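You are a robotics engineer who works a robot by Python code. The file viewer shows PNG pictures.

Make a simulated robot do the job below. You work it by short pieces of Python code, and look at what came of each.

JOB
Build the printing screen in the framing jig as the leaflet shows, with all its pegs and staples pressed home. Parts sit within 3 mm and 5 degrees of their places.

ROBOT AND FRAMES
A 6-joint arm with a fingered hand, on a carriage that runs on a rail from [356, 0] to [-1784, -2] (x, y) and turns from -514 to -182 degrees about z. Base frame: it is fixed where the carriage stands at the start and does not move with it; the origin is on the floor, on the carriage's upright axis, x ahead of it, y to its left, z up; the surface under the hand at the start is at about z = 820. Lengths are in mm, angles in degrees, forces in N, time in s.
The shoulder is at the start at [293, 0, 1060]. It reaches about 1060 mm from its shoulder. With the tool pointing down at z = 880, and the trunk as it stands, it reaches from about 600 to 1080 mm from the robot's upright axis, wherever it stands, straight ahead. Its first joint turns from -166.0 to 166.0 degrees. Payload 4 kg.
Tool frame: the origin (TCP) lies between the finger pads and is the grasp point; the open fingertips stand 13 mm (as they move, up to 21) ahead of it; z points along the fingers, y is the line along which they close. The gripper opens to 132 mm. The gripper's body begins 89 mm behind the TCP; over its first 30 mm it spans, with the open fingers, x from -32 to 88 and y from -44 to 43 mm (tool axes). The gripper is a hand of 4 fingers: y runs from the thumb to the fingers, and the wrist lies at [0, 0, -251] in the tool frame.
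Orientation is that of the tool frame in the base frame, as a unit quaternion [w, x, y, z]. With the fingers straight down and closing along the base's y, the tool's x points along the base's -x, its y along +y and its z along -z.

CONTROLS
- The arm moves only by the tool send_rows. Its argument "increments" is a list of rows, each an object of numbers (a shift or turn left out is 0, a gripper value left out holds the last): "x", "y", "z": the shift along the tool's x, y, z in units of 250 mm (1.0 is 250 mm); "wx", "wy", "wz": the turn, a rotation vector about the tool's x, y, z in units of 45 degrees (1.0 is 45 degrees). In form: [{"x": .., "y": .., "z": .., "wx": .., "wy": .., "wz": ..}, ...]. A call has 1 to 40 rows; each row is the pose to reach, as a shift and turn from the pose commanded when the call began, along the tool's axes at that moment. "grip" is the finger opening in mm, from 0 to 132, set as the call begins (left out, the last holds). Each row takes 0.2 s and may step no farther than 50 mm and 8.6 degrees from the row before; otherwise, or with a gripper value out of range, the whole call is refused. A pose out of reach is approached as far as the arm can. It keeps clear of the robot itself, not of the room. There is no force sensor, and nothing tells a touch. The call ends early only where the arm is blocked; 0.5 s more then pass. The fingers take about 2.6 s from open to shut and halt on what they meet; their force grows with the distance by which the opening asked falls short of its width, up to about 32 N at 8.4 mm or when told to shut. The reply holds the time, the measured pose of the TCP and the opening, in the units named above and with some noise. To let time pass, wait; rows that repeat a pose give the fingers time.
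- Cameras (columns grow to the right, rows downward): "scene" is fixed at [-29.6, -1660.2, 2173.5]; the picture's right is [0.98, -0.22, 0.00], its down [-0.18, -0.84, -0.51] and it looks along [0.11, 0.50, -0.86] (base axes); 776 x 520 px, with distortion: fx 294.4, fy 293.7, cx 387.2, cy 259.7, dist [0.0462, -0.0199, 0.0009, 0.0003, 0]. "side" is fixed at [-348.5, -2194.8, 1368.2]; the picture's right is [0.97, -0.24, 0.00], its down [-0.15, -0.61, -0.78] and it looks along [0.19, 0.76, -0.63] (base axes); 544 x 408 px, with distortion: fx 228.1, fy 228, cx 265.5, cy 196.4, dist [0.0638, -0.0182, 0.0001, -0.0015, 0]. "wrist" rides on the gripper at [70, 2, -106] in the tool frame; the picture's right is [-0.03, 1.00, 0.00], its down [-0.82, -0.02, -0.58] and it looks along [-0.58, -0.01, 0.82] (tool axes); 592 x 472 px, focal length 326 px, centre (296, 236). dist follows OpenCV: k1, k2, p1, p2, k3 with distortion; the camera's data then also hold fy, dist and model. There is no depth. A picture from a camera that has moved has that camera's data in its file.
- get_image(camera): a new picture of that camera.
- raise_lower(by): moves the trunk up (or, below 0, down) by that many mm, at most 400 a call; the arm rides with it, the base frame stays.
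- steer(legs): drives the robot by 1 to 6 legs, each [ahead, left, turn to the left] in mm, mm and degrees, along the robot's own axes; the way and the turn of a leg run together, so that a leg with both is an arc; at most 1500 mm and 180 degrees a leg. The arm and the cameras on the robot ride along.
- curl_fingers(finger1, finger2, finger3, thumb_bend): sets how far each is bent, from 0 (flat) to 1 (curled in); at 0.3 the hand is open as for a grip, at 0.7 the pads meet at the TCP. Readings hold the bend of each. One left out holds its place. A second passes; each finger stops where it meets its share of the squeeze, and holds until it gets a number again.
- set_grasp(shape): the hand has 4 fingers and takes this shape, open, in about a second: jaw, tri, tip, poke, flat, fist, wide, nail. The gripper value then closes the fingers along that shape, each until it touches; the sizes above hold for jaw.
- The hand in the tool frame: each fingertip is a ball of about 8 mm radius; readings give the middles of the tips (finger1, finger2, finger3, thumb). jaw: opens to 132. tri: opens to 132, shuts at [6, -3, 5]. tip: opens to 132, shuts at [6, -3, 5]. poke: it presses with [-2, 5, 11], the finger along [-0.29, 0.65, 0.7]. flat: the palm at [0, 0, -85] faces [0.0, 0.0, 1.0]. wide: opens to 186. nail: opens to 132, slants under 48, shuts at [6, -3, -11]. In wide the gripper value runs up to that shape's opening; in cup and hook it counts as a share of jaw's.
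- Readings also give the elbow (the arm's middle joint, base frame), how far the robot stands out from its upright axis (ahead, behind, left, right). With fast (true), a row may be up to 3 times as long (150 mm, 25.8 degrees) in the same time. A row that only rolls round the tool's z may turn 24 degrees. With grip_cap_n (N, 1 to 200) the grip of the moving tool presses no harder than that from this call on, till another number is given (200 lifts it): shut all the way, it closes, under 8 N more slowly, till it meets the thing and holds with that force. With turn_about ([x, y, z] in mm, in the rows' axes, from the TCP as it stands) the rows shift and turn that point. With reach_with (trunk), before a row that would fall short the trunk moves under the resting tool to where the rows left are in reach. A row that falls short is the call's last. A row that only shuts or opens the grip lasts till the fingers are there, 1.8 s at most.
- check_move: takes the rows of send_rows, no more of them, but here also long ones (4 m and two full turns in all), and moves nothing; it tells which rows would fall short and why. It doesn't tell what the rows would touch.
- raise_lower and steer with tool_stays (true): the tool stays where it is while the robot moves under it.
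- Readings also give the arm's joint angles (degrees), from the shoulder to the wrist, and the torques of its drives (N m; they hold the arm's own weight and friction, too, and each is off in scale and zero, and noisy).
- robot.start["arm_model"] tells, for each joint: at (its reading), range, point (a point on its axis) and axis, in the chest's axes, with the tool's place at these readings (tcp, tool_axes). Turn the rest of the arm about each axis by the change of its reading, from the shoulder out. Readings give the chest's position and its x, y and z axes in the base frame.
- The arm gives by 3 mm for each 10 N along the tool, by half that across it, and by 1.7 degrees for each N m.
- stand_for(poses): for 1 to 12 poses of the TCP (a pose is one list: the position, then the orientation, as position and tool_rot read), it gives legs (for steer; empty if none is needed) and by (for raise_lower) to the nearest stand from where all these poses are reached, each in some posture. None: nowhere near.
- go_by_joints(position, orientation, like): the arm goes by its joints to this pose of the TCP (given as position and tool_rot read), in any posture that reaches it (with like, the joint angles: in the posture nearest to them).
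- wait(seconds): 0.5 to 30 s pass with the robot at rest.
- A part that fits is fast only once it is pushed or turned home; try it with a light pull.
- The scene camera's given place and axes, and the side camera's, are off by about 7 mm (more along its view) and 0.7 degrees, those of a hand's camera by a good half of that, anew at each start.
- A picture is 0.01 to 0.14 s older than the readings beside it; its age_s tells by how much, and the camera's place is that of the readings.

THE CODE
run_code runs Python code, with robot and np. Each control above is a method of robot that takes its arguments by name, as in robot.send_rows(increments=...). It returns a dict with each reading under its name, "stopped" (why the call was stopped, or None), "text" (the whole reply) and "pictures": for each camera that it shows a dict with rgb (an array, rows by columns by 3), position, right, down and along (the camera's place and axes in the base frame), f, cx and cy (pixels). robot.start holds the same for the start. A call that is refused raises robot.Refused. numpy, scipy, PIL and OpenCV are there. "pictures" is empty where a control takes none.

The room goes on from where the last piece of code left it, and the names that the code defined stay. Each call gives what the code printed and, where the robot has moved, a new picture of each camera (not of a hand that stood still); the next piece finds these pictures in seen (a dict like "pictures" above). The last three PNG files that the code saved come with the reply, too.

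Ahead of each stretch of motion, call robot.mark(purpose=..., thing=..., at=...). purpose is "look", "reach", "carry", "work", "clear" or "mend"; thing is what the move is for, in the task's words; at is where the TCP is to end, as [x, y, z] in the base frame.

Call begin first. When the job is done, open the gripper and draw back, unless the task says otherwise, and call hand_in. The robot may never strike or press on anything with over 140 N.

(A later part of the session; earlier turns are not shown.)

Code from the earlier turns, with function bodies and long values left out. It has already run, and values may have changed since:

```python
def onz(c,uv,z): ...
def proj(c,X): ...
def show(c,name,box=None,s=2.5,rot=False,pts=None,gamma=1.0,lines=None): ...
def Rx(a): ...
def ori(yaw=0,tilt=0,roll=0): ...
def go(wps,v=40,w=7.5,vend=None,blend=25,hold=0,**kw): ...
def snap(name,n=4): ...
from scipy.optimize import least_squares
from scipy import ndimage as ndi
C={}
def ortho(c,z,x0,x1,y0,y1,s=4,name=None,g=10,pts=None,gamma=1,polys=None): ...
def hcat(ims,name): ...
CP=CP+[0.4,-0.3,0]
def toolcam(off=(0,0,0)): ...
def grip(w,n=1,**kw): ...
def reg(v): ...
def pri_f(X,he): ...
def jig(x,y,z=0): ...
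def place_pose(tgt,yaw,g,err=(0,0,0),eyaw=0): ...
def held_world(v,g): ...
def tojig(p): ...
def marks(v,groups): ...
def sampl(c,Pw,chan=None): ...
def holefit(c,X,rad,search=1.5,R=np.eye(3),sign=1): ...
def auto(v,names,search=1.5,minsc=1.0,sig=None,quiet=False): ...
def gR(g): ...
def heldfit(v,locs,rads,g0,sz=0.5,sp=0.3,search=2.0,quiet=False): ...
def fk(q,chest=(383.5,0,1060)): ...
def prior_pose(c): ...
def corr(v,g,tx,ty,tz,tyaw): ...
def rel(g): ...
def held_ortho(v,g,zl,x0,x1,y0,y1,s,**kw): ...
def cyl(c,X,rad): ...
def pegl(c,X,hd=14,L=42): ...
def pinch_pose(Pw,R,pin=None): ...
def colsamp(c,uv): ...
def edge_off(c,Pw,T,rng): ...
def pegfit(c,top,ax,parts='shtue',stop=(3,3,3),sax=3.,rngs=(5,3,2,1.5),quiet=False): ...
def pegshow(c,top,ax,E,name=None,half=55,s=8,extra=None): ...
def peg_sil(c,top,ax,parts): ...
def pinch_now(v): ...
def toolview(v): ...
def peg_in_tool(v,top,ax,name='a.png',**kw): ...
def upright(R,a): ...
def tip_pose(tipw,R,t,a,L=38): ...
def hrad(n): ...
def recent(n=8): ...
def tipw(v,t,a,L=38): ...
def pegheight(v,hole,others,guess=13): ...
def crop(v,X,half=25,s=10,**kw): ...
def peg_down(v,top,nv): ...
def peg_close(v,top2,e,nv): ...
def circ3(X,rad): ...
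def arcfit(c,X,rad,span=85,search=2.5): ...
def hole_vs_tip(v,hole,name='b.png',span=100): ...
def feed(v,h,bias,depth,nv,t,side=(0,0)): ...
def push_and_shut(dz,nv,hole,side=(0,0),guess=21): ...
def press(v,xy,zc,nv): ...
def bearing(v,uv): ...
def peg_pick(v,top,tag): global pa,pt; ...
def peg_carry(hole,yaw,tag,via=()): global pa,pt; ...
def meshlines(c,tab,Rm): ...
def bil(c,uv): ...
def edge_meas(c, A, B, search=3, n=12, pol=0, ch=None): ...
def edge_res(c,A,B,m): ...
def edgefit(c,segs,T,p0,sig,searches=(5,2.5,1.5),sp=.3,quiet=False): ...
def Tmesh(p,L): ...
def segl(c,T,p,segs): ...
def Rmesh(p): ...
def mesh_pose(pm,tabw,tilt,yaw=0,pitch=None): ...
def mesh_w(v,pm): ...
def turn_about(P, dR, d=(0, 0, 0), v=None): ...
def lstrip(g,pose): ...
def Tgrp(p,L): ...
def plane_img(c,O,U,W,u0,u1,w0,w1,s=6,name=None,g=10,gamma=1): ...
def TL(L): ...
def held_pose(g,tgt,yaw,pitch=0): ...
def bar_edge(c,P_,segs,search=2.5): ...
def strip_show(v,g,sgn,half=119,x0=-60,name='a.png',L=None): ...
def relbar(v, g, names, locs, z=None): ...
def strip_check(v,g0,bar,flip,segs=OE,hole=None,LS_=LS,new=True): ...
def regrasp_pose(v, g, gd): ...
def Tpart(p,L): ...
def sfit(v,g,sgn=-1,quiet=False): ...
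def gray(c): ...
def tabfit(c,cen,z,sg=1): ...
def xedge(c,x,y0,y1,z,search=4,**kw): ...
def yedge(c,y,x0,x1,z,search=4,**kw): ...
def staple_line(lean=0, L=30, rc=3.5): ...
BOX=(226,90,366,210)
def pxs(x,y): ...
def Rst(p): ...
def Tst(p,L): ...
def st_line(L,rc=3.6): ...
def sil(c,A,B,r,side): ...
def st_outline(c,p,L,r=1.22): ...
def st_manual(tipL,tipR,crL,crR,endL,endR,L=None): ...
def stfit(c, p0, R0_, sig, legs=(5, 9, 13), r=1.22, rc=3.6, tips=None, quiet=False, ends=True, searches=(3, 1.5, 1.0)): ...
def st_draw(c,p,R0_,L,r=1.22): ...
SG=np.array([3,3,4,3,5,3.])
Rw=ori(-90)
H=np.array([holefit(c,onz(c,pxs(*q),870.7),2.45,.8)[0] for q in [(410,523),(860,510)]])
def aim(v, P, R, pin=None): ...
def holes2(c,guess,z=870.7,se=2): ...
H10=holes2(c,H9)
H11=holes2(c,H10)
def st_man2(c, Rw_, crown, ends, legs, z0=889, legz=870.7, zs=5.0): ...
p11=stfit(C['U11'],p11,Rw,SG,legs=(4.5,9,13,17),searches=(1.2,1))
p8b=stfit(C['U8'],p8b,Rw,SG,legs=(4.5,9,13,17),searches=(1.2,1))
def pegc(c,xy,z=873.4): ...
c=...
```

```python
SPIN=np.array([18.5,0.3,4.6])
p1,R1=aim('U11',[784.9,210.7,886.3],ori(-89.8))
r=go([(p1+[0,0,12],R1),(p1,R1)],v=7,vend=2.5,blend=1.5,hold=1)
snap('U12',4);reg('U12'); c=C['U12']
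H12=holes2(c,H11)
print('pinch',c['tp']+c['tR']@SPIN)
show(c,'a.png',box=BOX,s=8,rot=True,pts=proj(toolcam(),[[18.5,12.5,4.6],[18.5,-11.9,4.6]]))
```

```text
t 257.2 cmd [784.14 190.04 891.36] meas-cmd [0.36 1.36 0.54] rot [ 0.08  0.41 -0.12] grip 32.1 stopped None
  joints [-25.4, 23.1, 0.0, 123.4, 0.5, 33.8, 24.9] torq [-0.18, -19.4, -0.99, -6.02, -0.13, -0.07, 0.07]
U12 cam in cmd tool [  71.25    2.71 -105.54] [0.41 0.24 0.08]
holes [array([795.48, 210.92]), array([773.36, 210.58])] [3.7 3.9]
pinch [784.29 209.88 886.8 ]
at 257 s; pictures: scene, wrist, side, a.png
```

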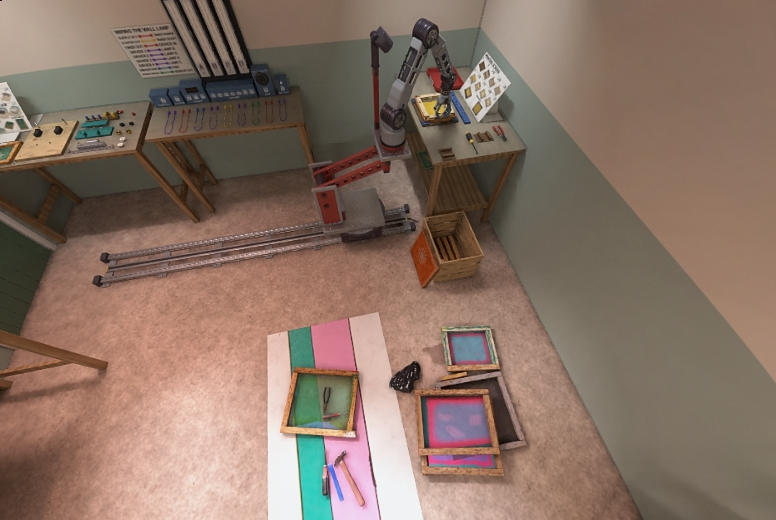

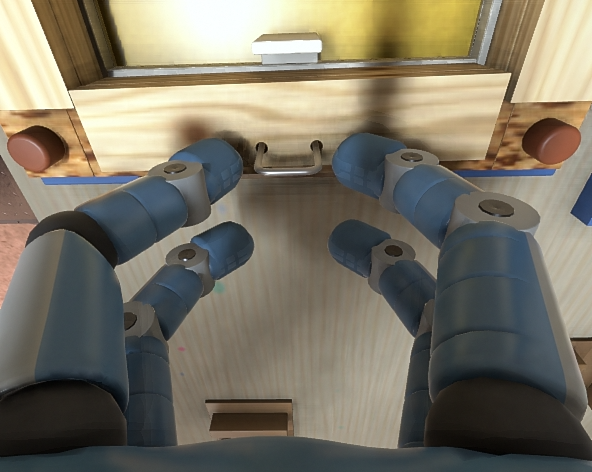

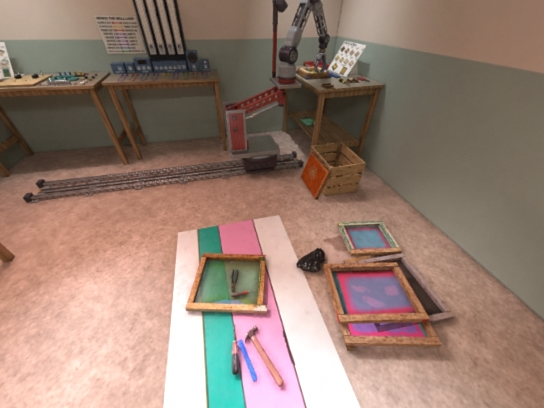

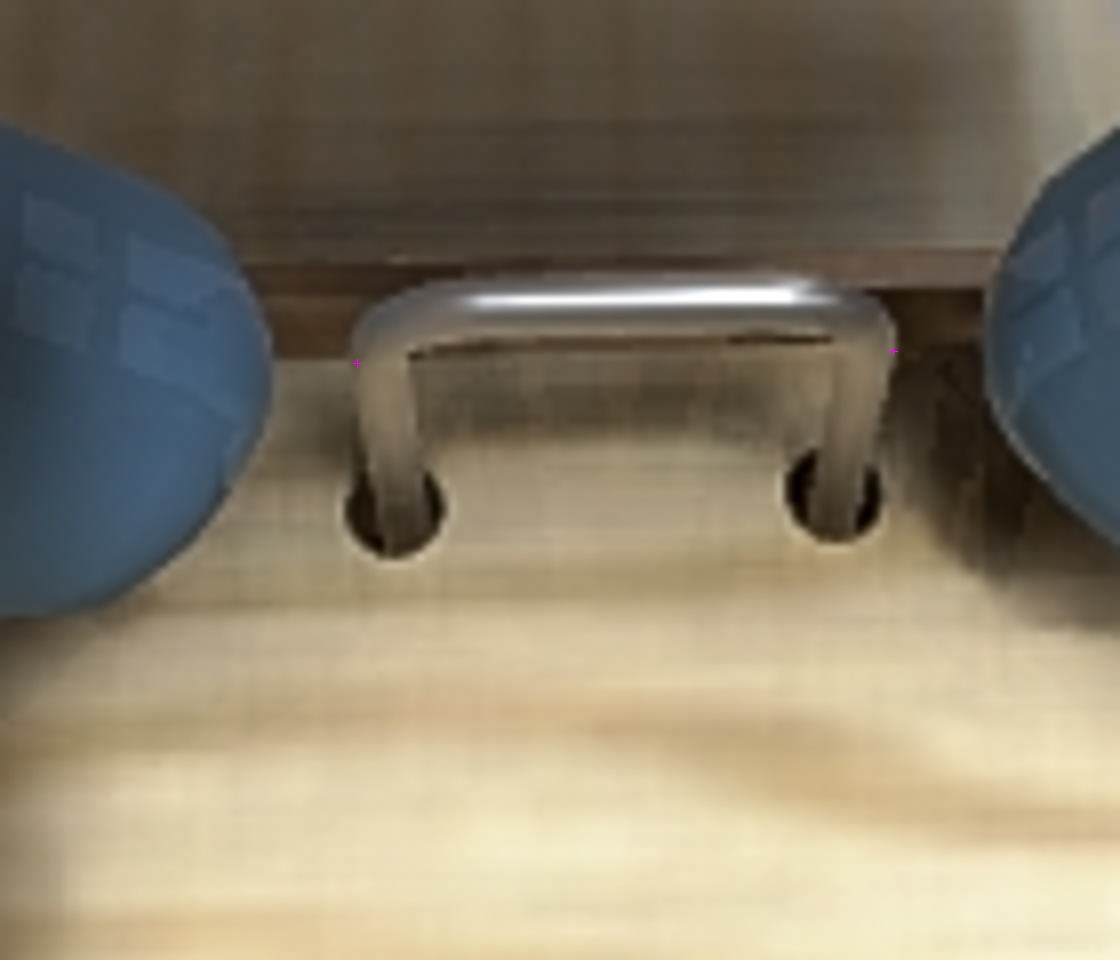

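```python
p12=st_man2(c,Rw,[(500,312),(780,306)],[(354,355),(894,345)],[(398,510),(840,498)],z0=891.5)
grip(20,3,grip_cap_n=6)
snap('U13',3);reg('U13')
p0=CP.copy()
r=go([(p0+[0.7,0.2,-0.6],None),(p0+[0.7,0.2,-5.8],None)],v=1.6,vend=1.6,blend=.4,hold=1); print(r['fingertips'])
snap('U14',3);reg('U14')
a=show(C['U13'],'a.png',box=BOX,s=5,rot=True);b=show(C['U14'],'a.png',box=BOX,s=5,rot=True);hcat([a,b],'a.png')
```

```text
man [784.43 209.6  891.45   0.07   4.91   0.46] [ 0.  -0.  -0.3  0.4  0.3 -0.4 -0.   0.1  1.6]
t 258.7 cmd [784.14 190.04 891.36] meas-cmd [ 1.26  0.96 -1.56] rot [ 0.24  0.41 -0.04] grip 21.6 stopped None
  joints [-25.4, 23.1, 0.0, 123.4, 0.5, 33.8, 24.9] torq [0.05, -18.63, -0.97, -5.73, -0.15, 0.11, 0.03]
  tips [[18.2, 17.9, 4.6], [-18.4, 14.4, 3.6], [-17.6, -12.9, 3.5], [18.0, -18.7, 4.9]] [0.64, 0.67, 0.68, 0.63]
U13 cam in cmd tool [  70.45    2.2  -106.54] [0.35 0.12 0.08]
t 260.1 cmd [784.84 190.24 885.56] meas-cmd [0.26 0.76 1.04] rot [ 0.24  0.41 -0.04] grip 17.7 stopped None
  joints [-25.3, 23.7, 0.0, 123.5, 0.6, 33.1, 24.7] torq [-0.19, -18.73, -1.06, -5.96, -0.15, -0.14, 0.04]
[[17.3, 12.1, 2.9], [-17.9, 12.4, 4.6], [-18.5, -11.1, 3.2], [18.2, -14.1, 3.7]]
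U14 cam in cmd tool [  70.35    1.5  -107.14] [0.4  0.26 0.07]
at 260 s; pictures: scene, wrist, side, a.png
```

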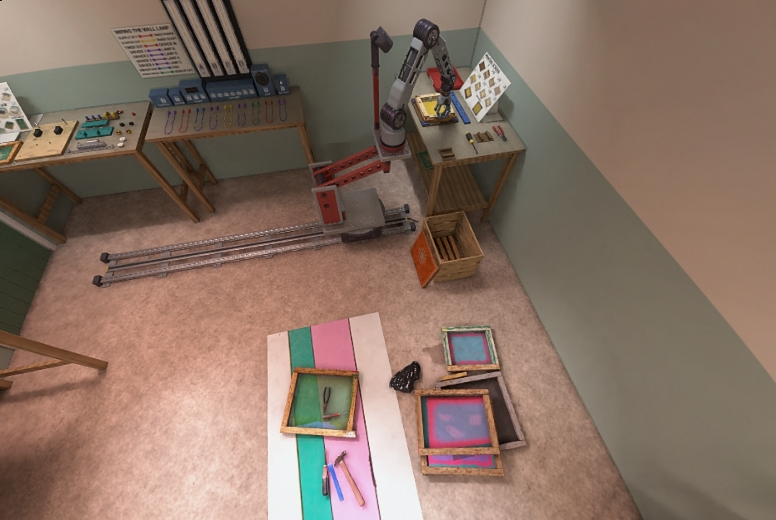

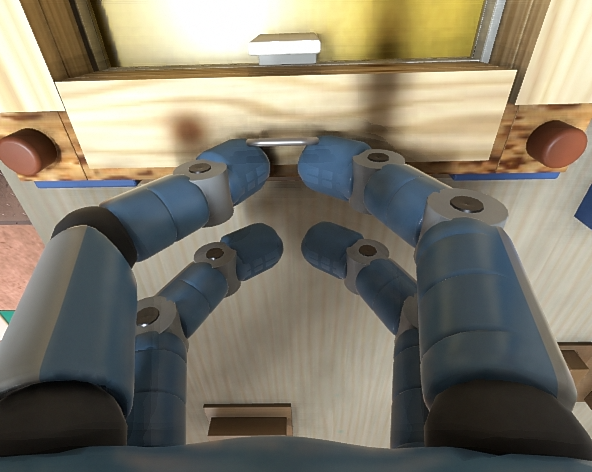

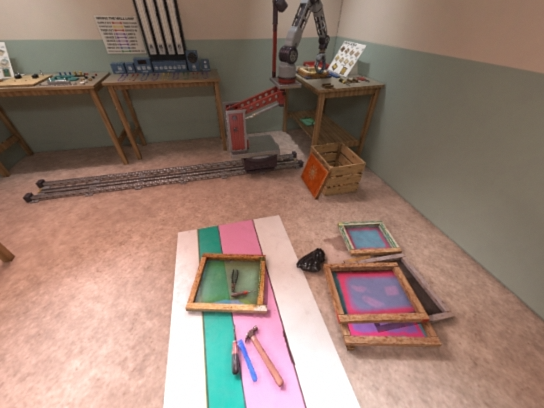

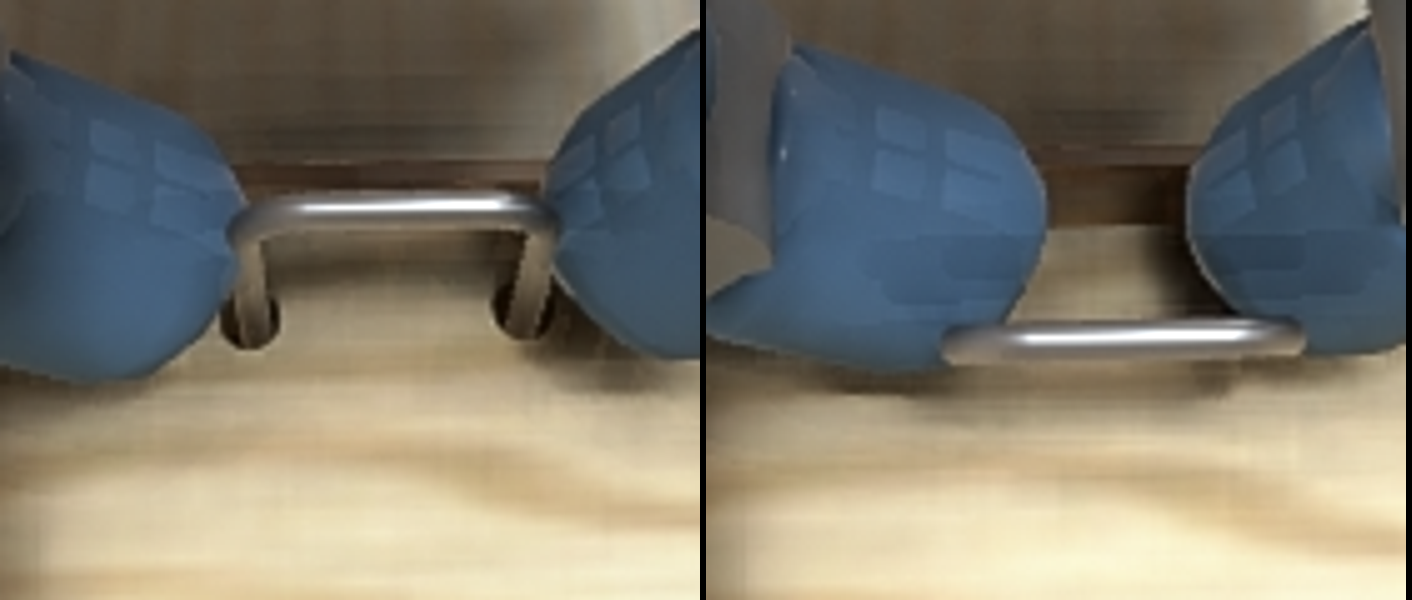

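```python
r=grip(32,3,grip_cap_n=24)
snap('U15',5);reg('U15'); c=C['U15']
show(c,'a.png',box=BOX,s=8,rot=True); show(c,'b.png',s=2.2,rot=True)
def rb_state(c,m=(784.7,211.5),se=6):
    print('  strip inner',yedge(c,m[1]+24,715,740,870.7,se),yedge(c,m[1]+24,830,855,870.7,se))
    print('  strip outer',yedge(c,m[1]-8,708,720,870.7,se),yedge(c,m[1]-8,850,862,870.7,se))
    print('  strip ends',xedge(c,m[0]-80,212,224,870.7,3),xedge(c,m[0]+80,212,224,870.7,3))
    print('  bar outer',yedge(c,195.6,692,702,861.65,3),yedge(c,195.6,700,720,861.65,3),yedge(c,195.6,850,870,861.65,3),yedge(c,195.6,868,878,861.65,3))
rb_state(c,(784.7,213))
ortho(c,870.7,680,890,185,260,s=6,name='c.png')
```

```text
t 261.4 cmd [784.84 190.24 885.56] meas-cmd [0.36 0.86 0.94] rot [ 0.24  0.41 -0.04] grip 32.1 stopped None
  joints [-25.4, 23.7, 0.0, 123.5, 0.5, 33.1, 24.8] torq [0.0, -18.8, -1.27, -5.86, -0.14, -0.04, -0.01]
  tips [[18.3, 23.3, 4.8], [-17.9, 23.2, 5.0], [-17.6, -23.6, 5.5], [17.1, -24.2, 4.9]] [0.6, 0.6, 0.61, 0.6]
U15 cam in cmd tool [  70.45    1.6  -107.04] [0.37 0.24 0.07]
  strip inner (array([727.52, 237.  ]), 94) (array([842.42, 237.36]), 87)
  strip outer (array([713.92, 204.75]), 30) (array([855.92, 205.28]), 70)
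  strip ends (array([703.86, 217.89]), 69) (array([863.36, 218.6 ]), 35)
  bar outer (array([696.98, 195.54]), 29) (array([710.02, 195.64]), 21) (array([860.01, 195.6 ]), 12) (array([873.03, 195.52]), 21)
at 261 s; pictures: scene, wrist, side, a.png, b.png, c.png
```

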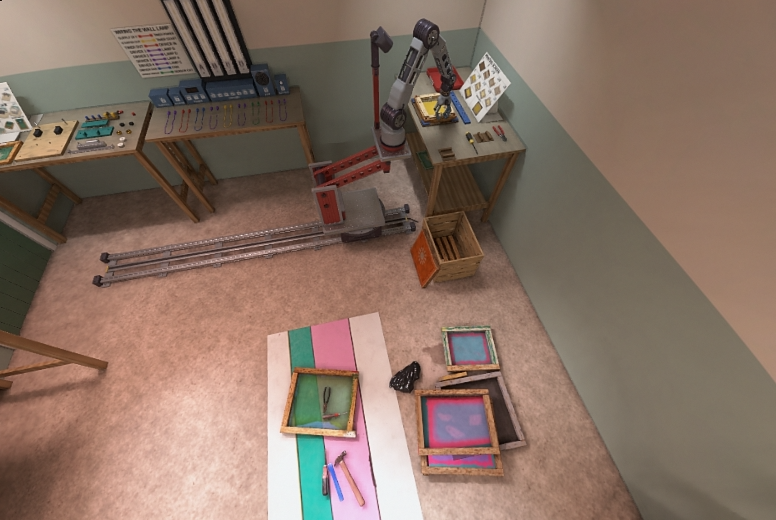

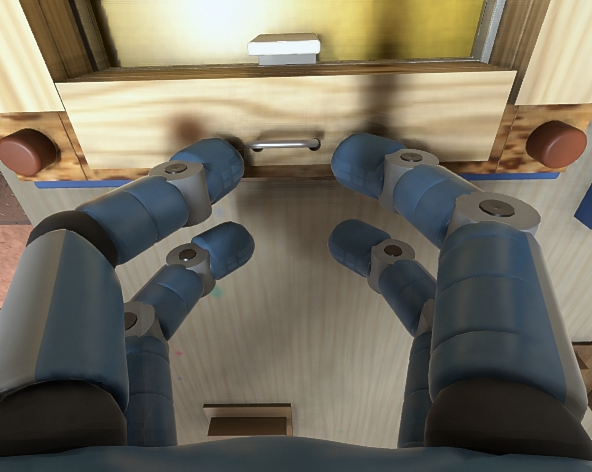

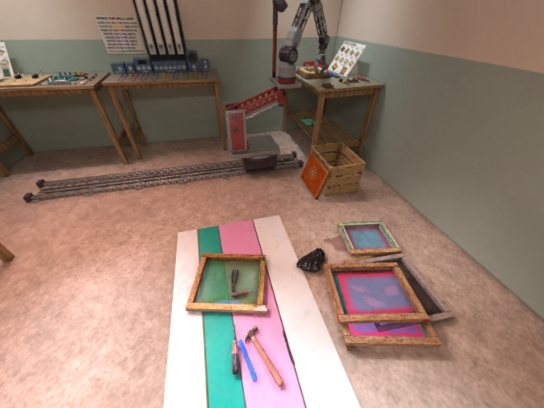

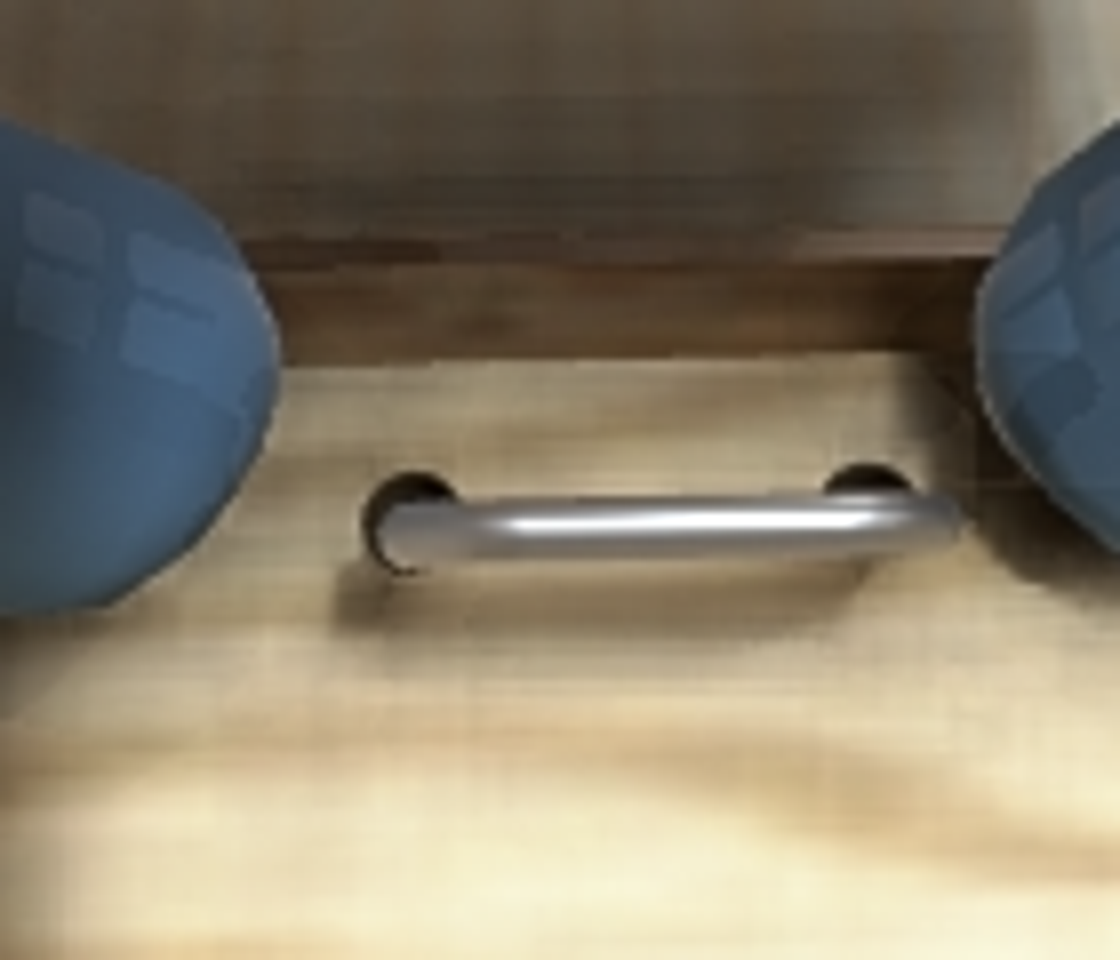

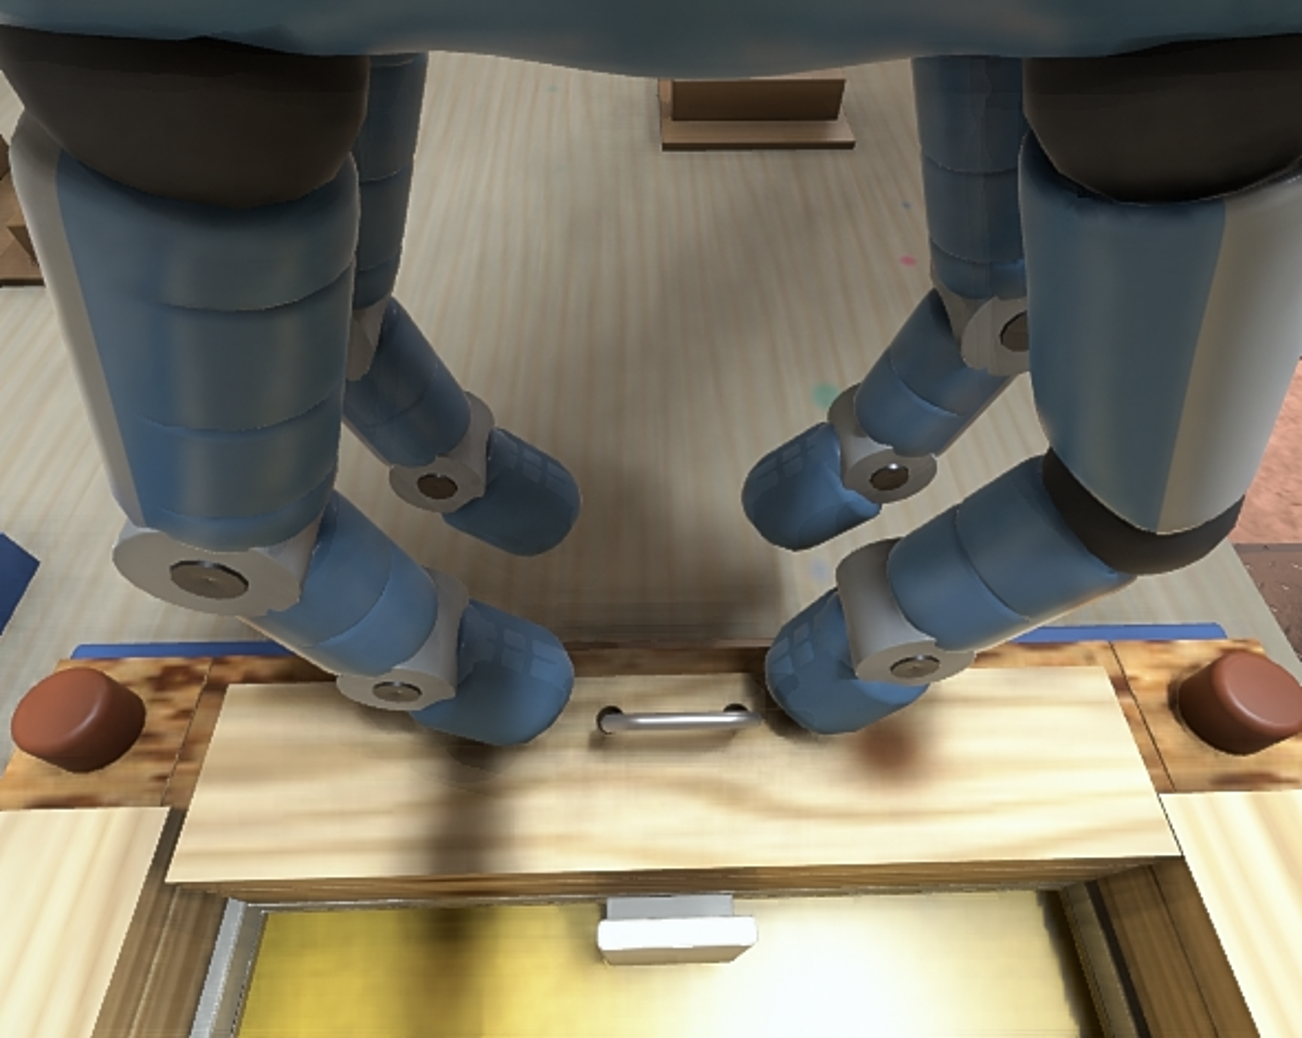

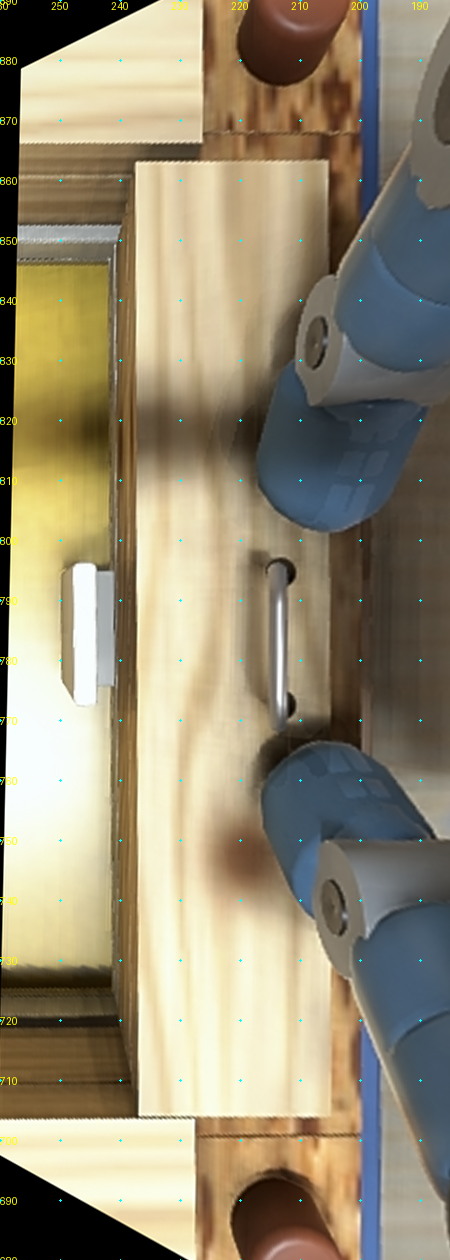

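```python
def darkline(c,x,y0,y1,z,se=3):
    xs=np.arange(x-se,x+se,.05); ys=np.linspace(y0,y1,25)
    X=np.stack([xs[:,None]+0*ys,ys+0*xs[:,None],z+0*(xs[:,None]+ys)],-1)
    I=bil(c,proj(c,X.reshape(-1,3)).reshape(len(xs),len(ys),2)).mean((1,2))
    s=ndi.gaussian_filter1d(I,4)-ndi.gaussian_filter1d(I,20); return round(xs[np.argmin(s)],2),round(s.min(),1)
def rb_rel(v,m=(784.7,211.5),se=4):
    c=C[v]
    yi=[yedge(c,m[1]+24,715,740,870.7,se)[0][1],yedge(c,m[1]+24,830,855,870.7,se)[0][1]]
    yo=[yedge(c,m[1]-8,708,720,870.7,se)[0][1],yedge(c,m[1]-8,850,862,870.7,se)[0][1]]
    xe=[xedge(c,m[0]-80,212,224,870.7,3)[0][0],xedge(c,m[0]+80,212,224,870.7,3)[0][0]]
    yb=[yedge(c,195.6,696,716,861.65,3)[0][1],yedge(c,195.6,855,875,861.65,3)[0][1]]
    xb=[darkline(c,695,198,222,861.65),darkline(c,875,198,222,861.65)]
    s=np.array([np.mean(xe),(np.mean(yi)-24+np.mean(yo)+8)/2]); b=np.array([(xb[0][0]+xb[1][0])/2,np.mean(yb)+15])
    print(v,'strip',s,'yaw %.2f'%np.degrees((yo[1]-yo[0])/142),'len %.1f'%(xe[1]-xe[0]),'bar',b,xb,'bar-strip',b-s); return s,b
for v in ['U5','U7','U8','U11','U12','U13']: rb_rel(v)
s15,b15=rb_rel('U15',(783.7,213))
for v in ['U8','U12','U13','U15']: print(v,C[v]['tp'])
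```

```text
U5 strip [785.14 210.64] yaw 0.73 len 159.5 bar [785.53 210.2 ] [(np.float64(695.85), np.float64(-29.1)), (np.float64(875.2), np.float64(-7.2))] bar-strip [ 0.38 -0.44]
U7 strip [784.87 210.89] yaw 0.71 len 159.5 bar [785.25 210.39] [(np.float64(695.55), np.float64(-31.9)), (np.float64(874.95), np.float64(-9.2))] bar-strip [ 0.38 -0.5 ]
U8 strip [785.11 210.75] yaw 0.65 len 159.6 bar [785.52 210.25] [(np.float64(695.75), np.float64(-31.4)), (np.float64(875.3), np.float64(-8.3))] bar-strip [ 0.42 -0.5 ]
U11 strip [784.74 211.49] yaw 0.84 len 159.3 bar [784.8  211.04] [(np.float64(695.2), np.float64(-28.3)), (np.float64(874.4), np.float64(-6.9))] bar-strip [ 0.06 -0.45]
U12 strip [784.38 210.78] yaw 0.84 len 160.0 bar [784.4  211.16] [(np.float64(694.45), np.float64(-30.8)), (np.float64(874.35), np.float64(-7.2))] bar-strip [0.02 0.38]
U13 strip [784.3  210.68] yaw 0.85 len 158.8 bar [784.33 211.17] [(np.float64(694.95), np.float64(-29.8)), (np.float64(873.7), np.float64(-6.6))] bar-strip [0.03 0.49]
U15 strip [783.51 213.1 ] yaw 0.21 len 159.3 bar [783.78 210.59] [(np.float64(694.2), np.float64(-29.9)), (np.float64(873.35), np.float64(-6.7))] bar-strip [ 0.26 -2.51]
U8 [785.41 188.2  886.54]
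U12 [784.06 191.37 891.35]
U13 [784.18 190.98 890.97]
U15 [784.26 191.14 886.4 ]
at 261 s; pictures: none, as the robot has not moved
```

```python
robot.mark(purpose='mend',thing='short strip',at=[785,187.5,881.5])
p0=CP.copy()
r=go([(p0+[0,0.3,-3.9],None)],v=2,vend=1.5,hold=0); print(r['fingertips'])
r=go([(p0+[0.2,-2.5,-4.0],None)],v=1.2,vend=1.2,hold=1); print(r['fingertips'])
snap('U16',4);reg('U16'); c=C['U16']
s16,b16=rb_rel('U16',(783.7,211.5))
show(c,'a.png',box=BOX,s=8,rot=True)
```

```text
t 262.2 cmd [784.84 190.54 881.66] meas-cmd [-0.04  0.56  3.24] rot [ 0.32  0.16 -0.2 ] grip 33.1 stopped None
  joints [-25.4, 23.8, 0.0, 123.7, 0.7, 32.4, 24.8] torq [-0.69, -15.99, -1.29, -4.28, 0.16, -0.05, -0.03]
[[18.3, 23.3, 4.8], [-17.9, 23.2, 5.0], [-17.6, -23.6, 5.5], [17.1, -24.2, 4.9]]
t 263.1 cmd [785.04 187.74 881.56] meas-cmd [0.56 2.46 3.54] rot [ 0.49  0.33 -0.04] grip 30.6 stopped None
  joints [-25.1, 23.8, 0.0, 123.6, 1.1, 32.6, 24.1] torq [1.04, -14.45, -1.01, -4.13, -0.42, 0.13, -0.03]
[[18.1, 22.6, 5.2], [-17.9, 23.2, 5.0], [-17.6, -23.6, 5.5], [18.4, -23.9, 6.1]]
U16 cam in cmd tool [  72.65    1.71 -109.74] [0.27 0.54 0.09]
U16 strip [783.67 212.81] yaw 0.14 len 159.0 bar [783.9  210.55] [(np.float64(694.45), np.float64(-30.6)), (np.float64(873.35), np.float64(-7.3))] bar-strip [ 0.23 -2.27]
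at 263 s; pictures: scene, wrist, side, a.png
```

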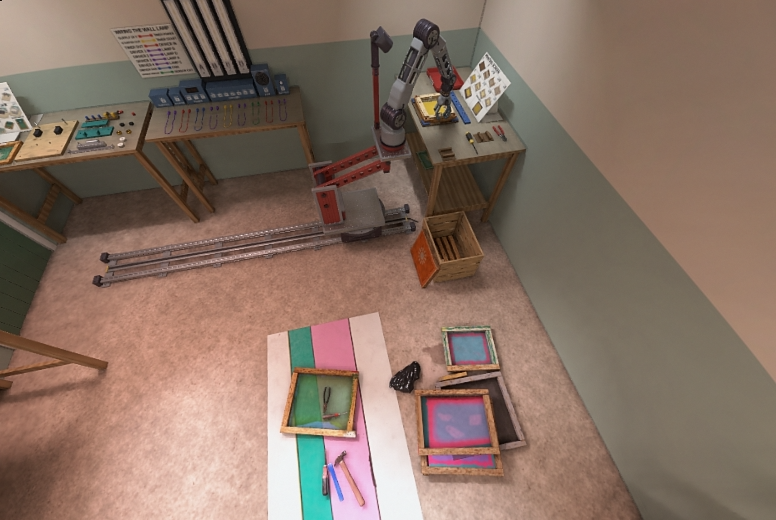

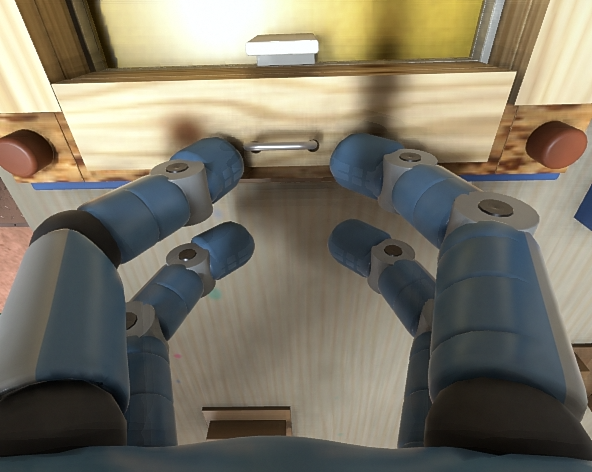

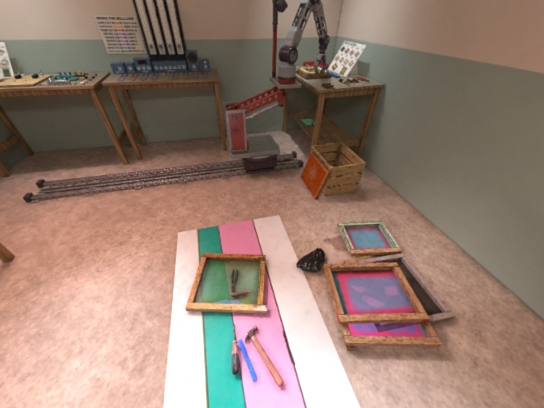

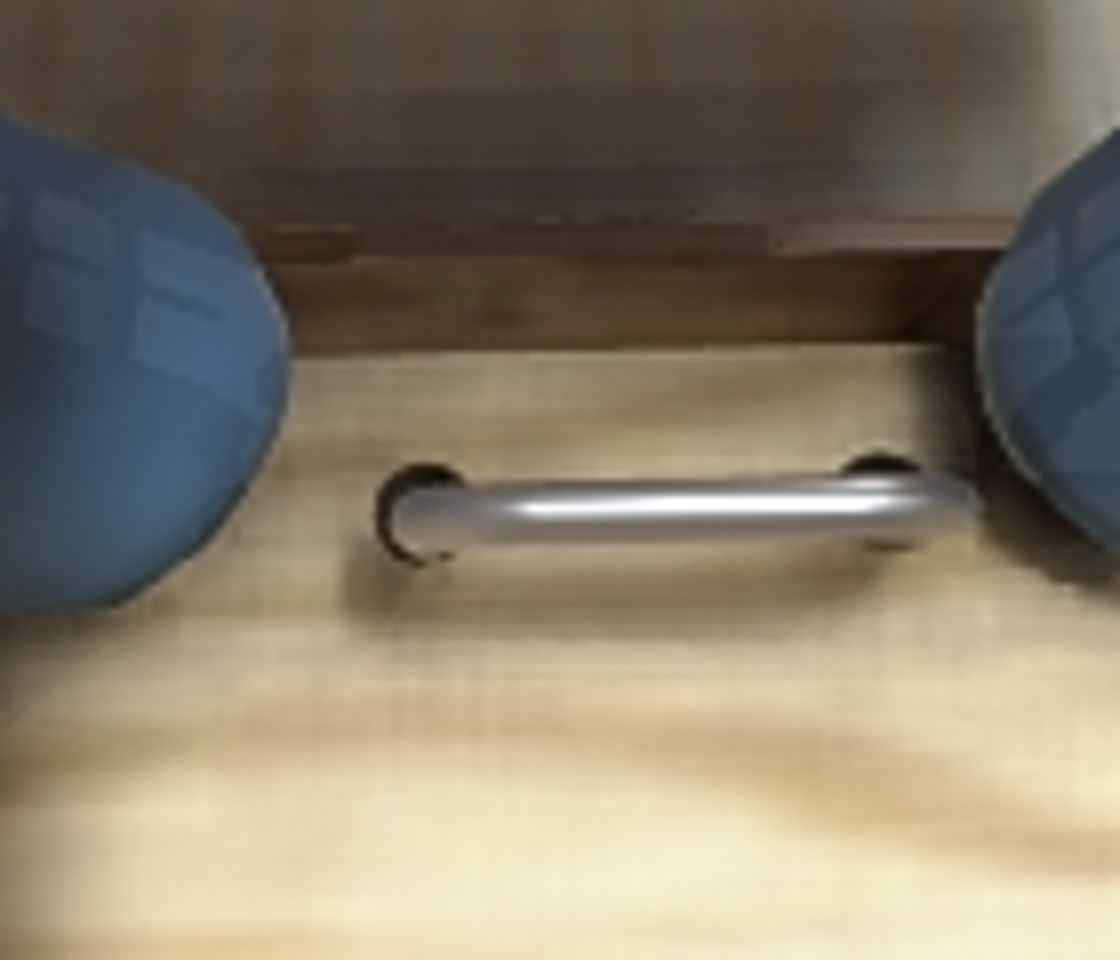

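```python
r=go([(CP+[0,-0.5,1.7],None)],v=1.0,vend=1.0,hold=1); print(r['fingertips'])
snap('U17',4);reg('U17'); c=C['U17']
s17,b17=rb_rel('U17',(783.7,211.5))
show(c,'a.png',box=BOX,s=8,rot=True)
```

```text
t 263.9 cmd [785.04 187.24 883.26] meas-cmd [1.16 2.16 2.44] rot [ 0.32  0.16 -0.04] grip 32.8 stopped None
  joints [-25.0, 23.7, 0.0, 123.8, 0.8, 32.5, 24.2] torq [0.08, -16.79, -1.15, -4.76, -0.34, 0.04, 0.08]
[[18.1, 22.6, 5.2], [-17.9, 23.2, 5.0], [-17.6, -23.6, 5.5], [17.9, -24.2, 5.0]]
U17 cam in cmd tool [  71.35    2.11 -110.44] [0.1  0.36 0.05]
U17 strip [783.74 212.45] yaw 0.26 len 160.4 bar [783.92 210.22] [(np.float64(693.75), np.float64(-31.7)), (np.float64(874.1), np.float64(-7.2))] bar-strip [ 0.18 -2.23]
at 264 s; pictures: scene, wrist, side, a.png
```

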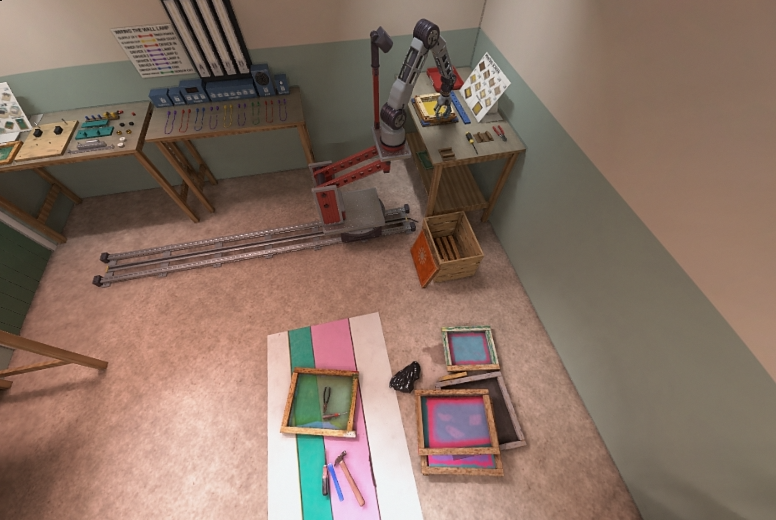

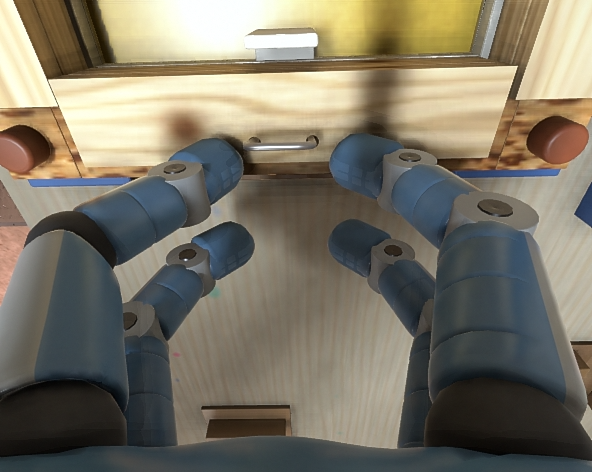

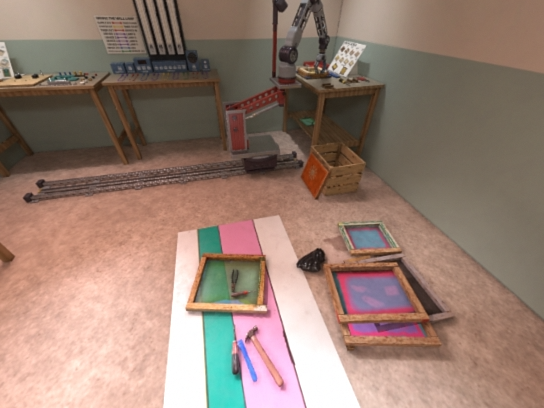

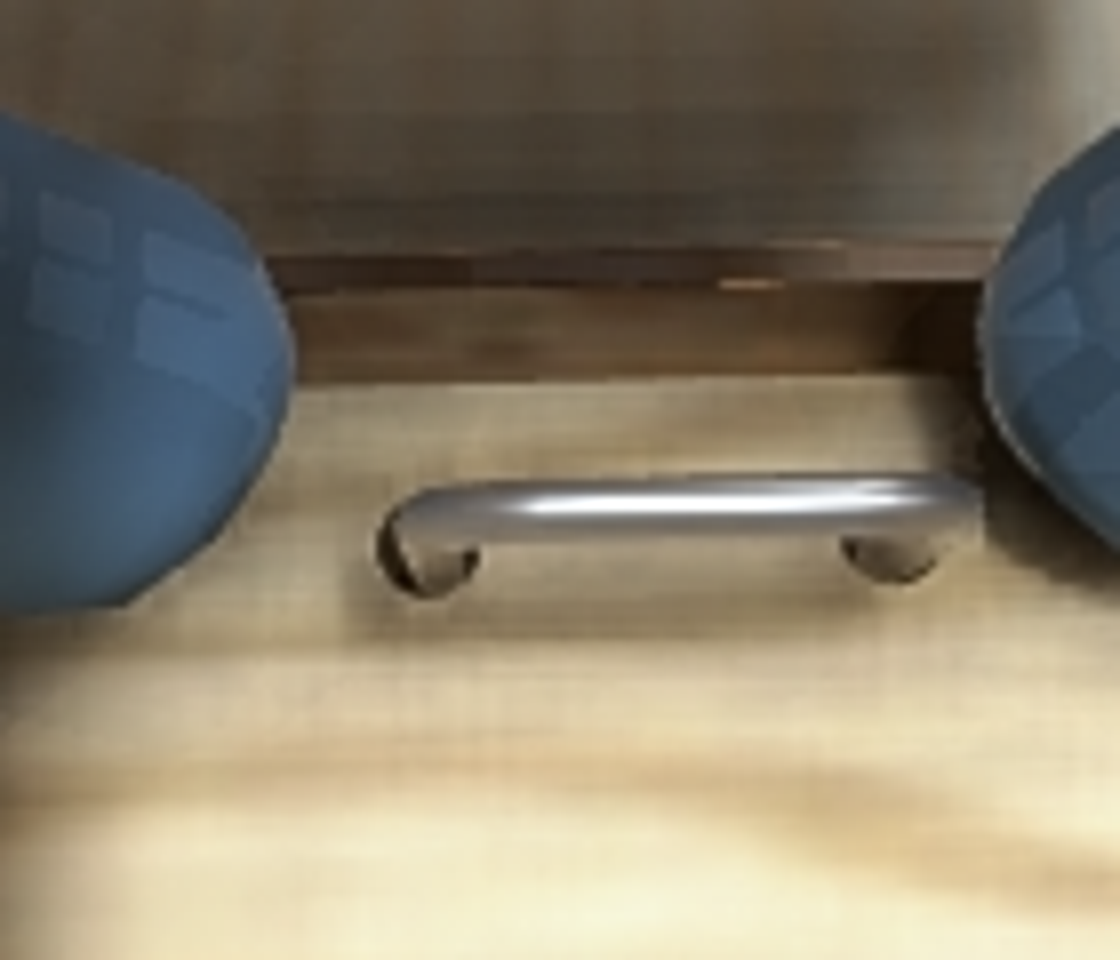

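```python
R1=ori(-89.9)
p0=CP.copy()
r=go([(p0+[0,1.5,7],R1),(np.array([783.9,258,890]),R1),(np.array([783.9,263.6,886]),R1),(np.array([783.9,263.6,873.3]),R1)],v=16,vend=3,blend=3,hold=1,grip=40); print(r['fingertips'])
snap('U18',4);reg('U18'); c=C['U18']
show(c,'a.png',s=2.2,rot=True); show(c,'b.png',box=(226,210,366,330),s=8,rot=True)
print(c['tp'],'inner edge',yedge(c,236.5,770,798,870.7),'outer',yedge(c,204.5,770,798,870.7,3),'bar',yedge(c,195.3,770,798,861.65,2))
```

```text
t 265.8 cmd [783.9 263.6 873.3] meas-cmd [ 0.5  2.3 10.6] rot [-0.32  0.16  0.06] grip 42.0 stopped None
  joints [-33.7, 27.6, 0.0, 117.0, -0.4, 35.7, 33.9] torq [1.2, -9.64, -1.34, -0.03, -0.44, 0.18, 0.01]
[[18.1, 28.5, 5.3], [-18.0, 26.9, 4.3], [-17.6, -29.3, 3.5], [18.0, -28.1, 4.9]]
U18 cam in cmd tool [  73.2     1.83 -115.4 ] [ 0.04 -0.21 -0.03]
[783.86 266.24 883.17] inner edge (array([784.04, 237.89]), 6) outer (array([784.01, 204.34]), 27) bar (array([784.  , 194.55]), 28)
at 266 s; pictures: scene, wrist, side, a.png, b.png
```

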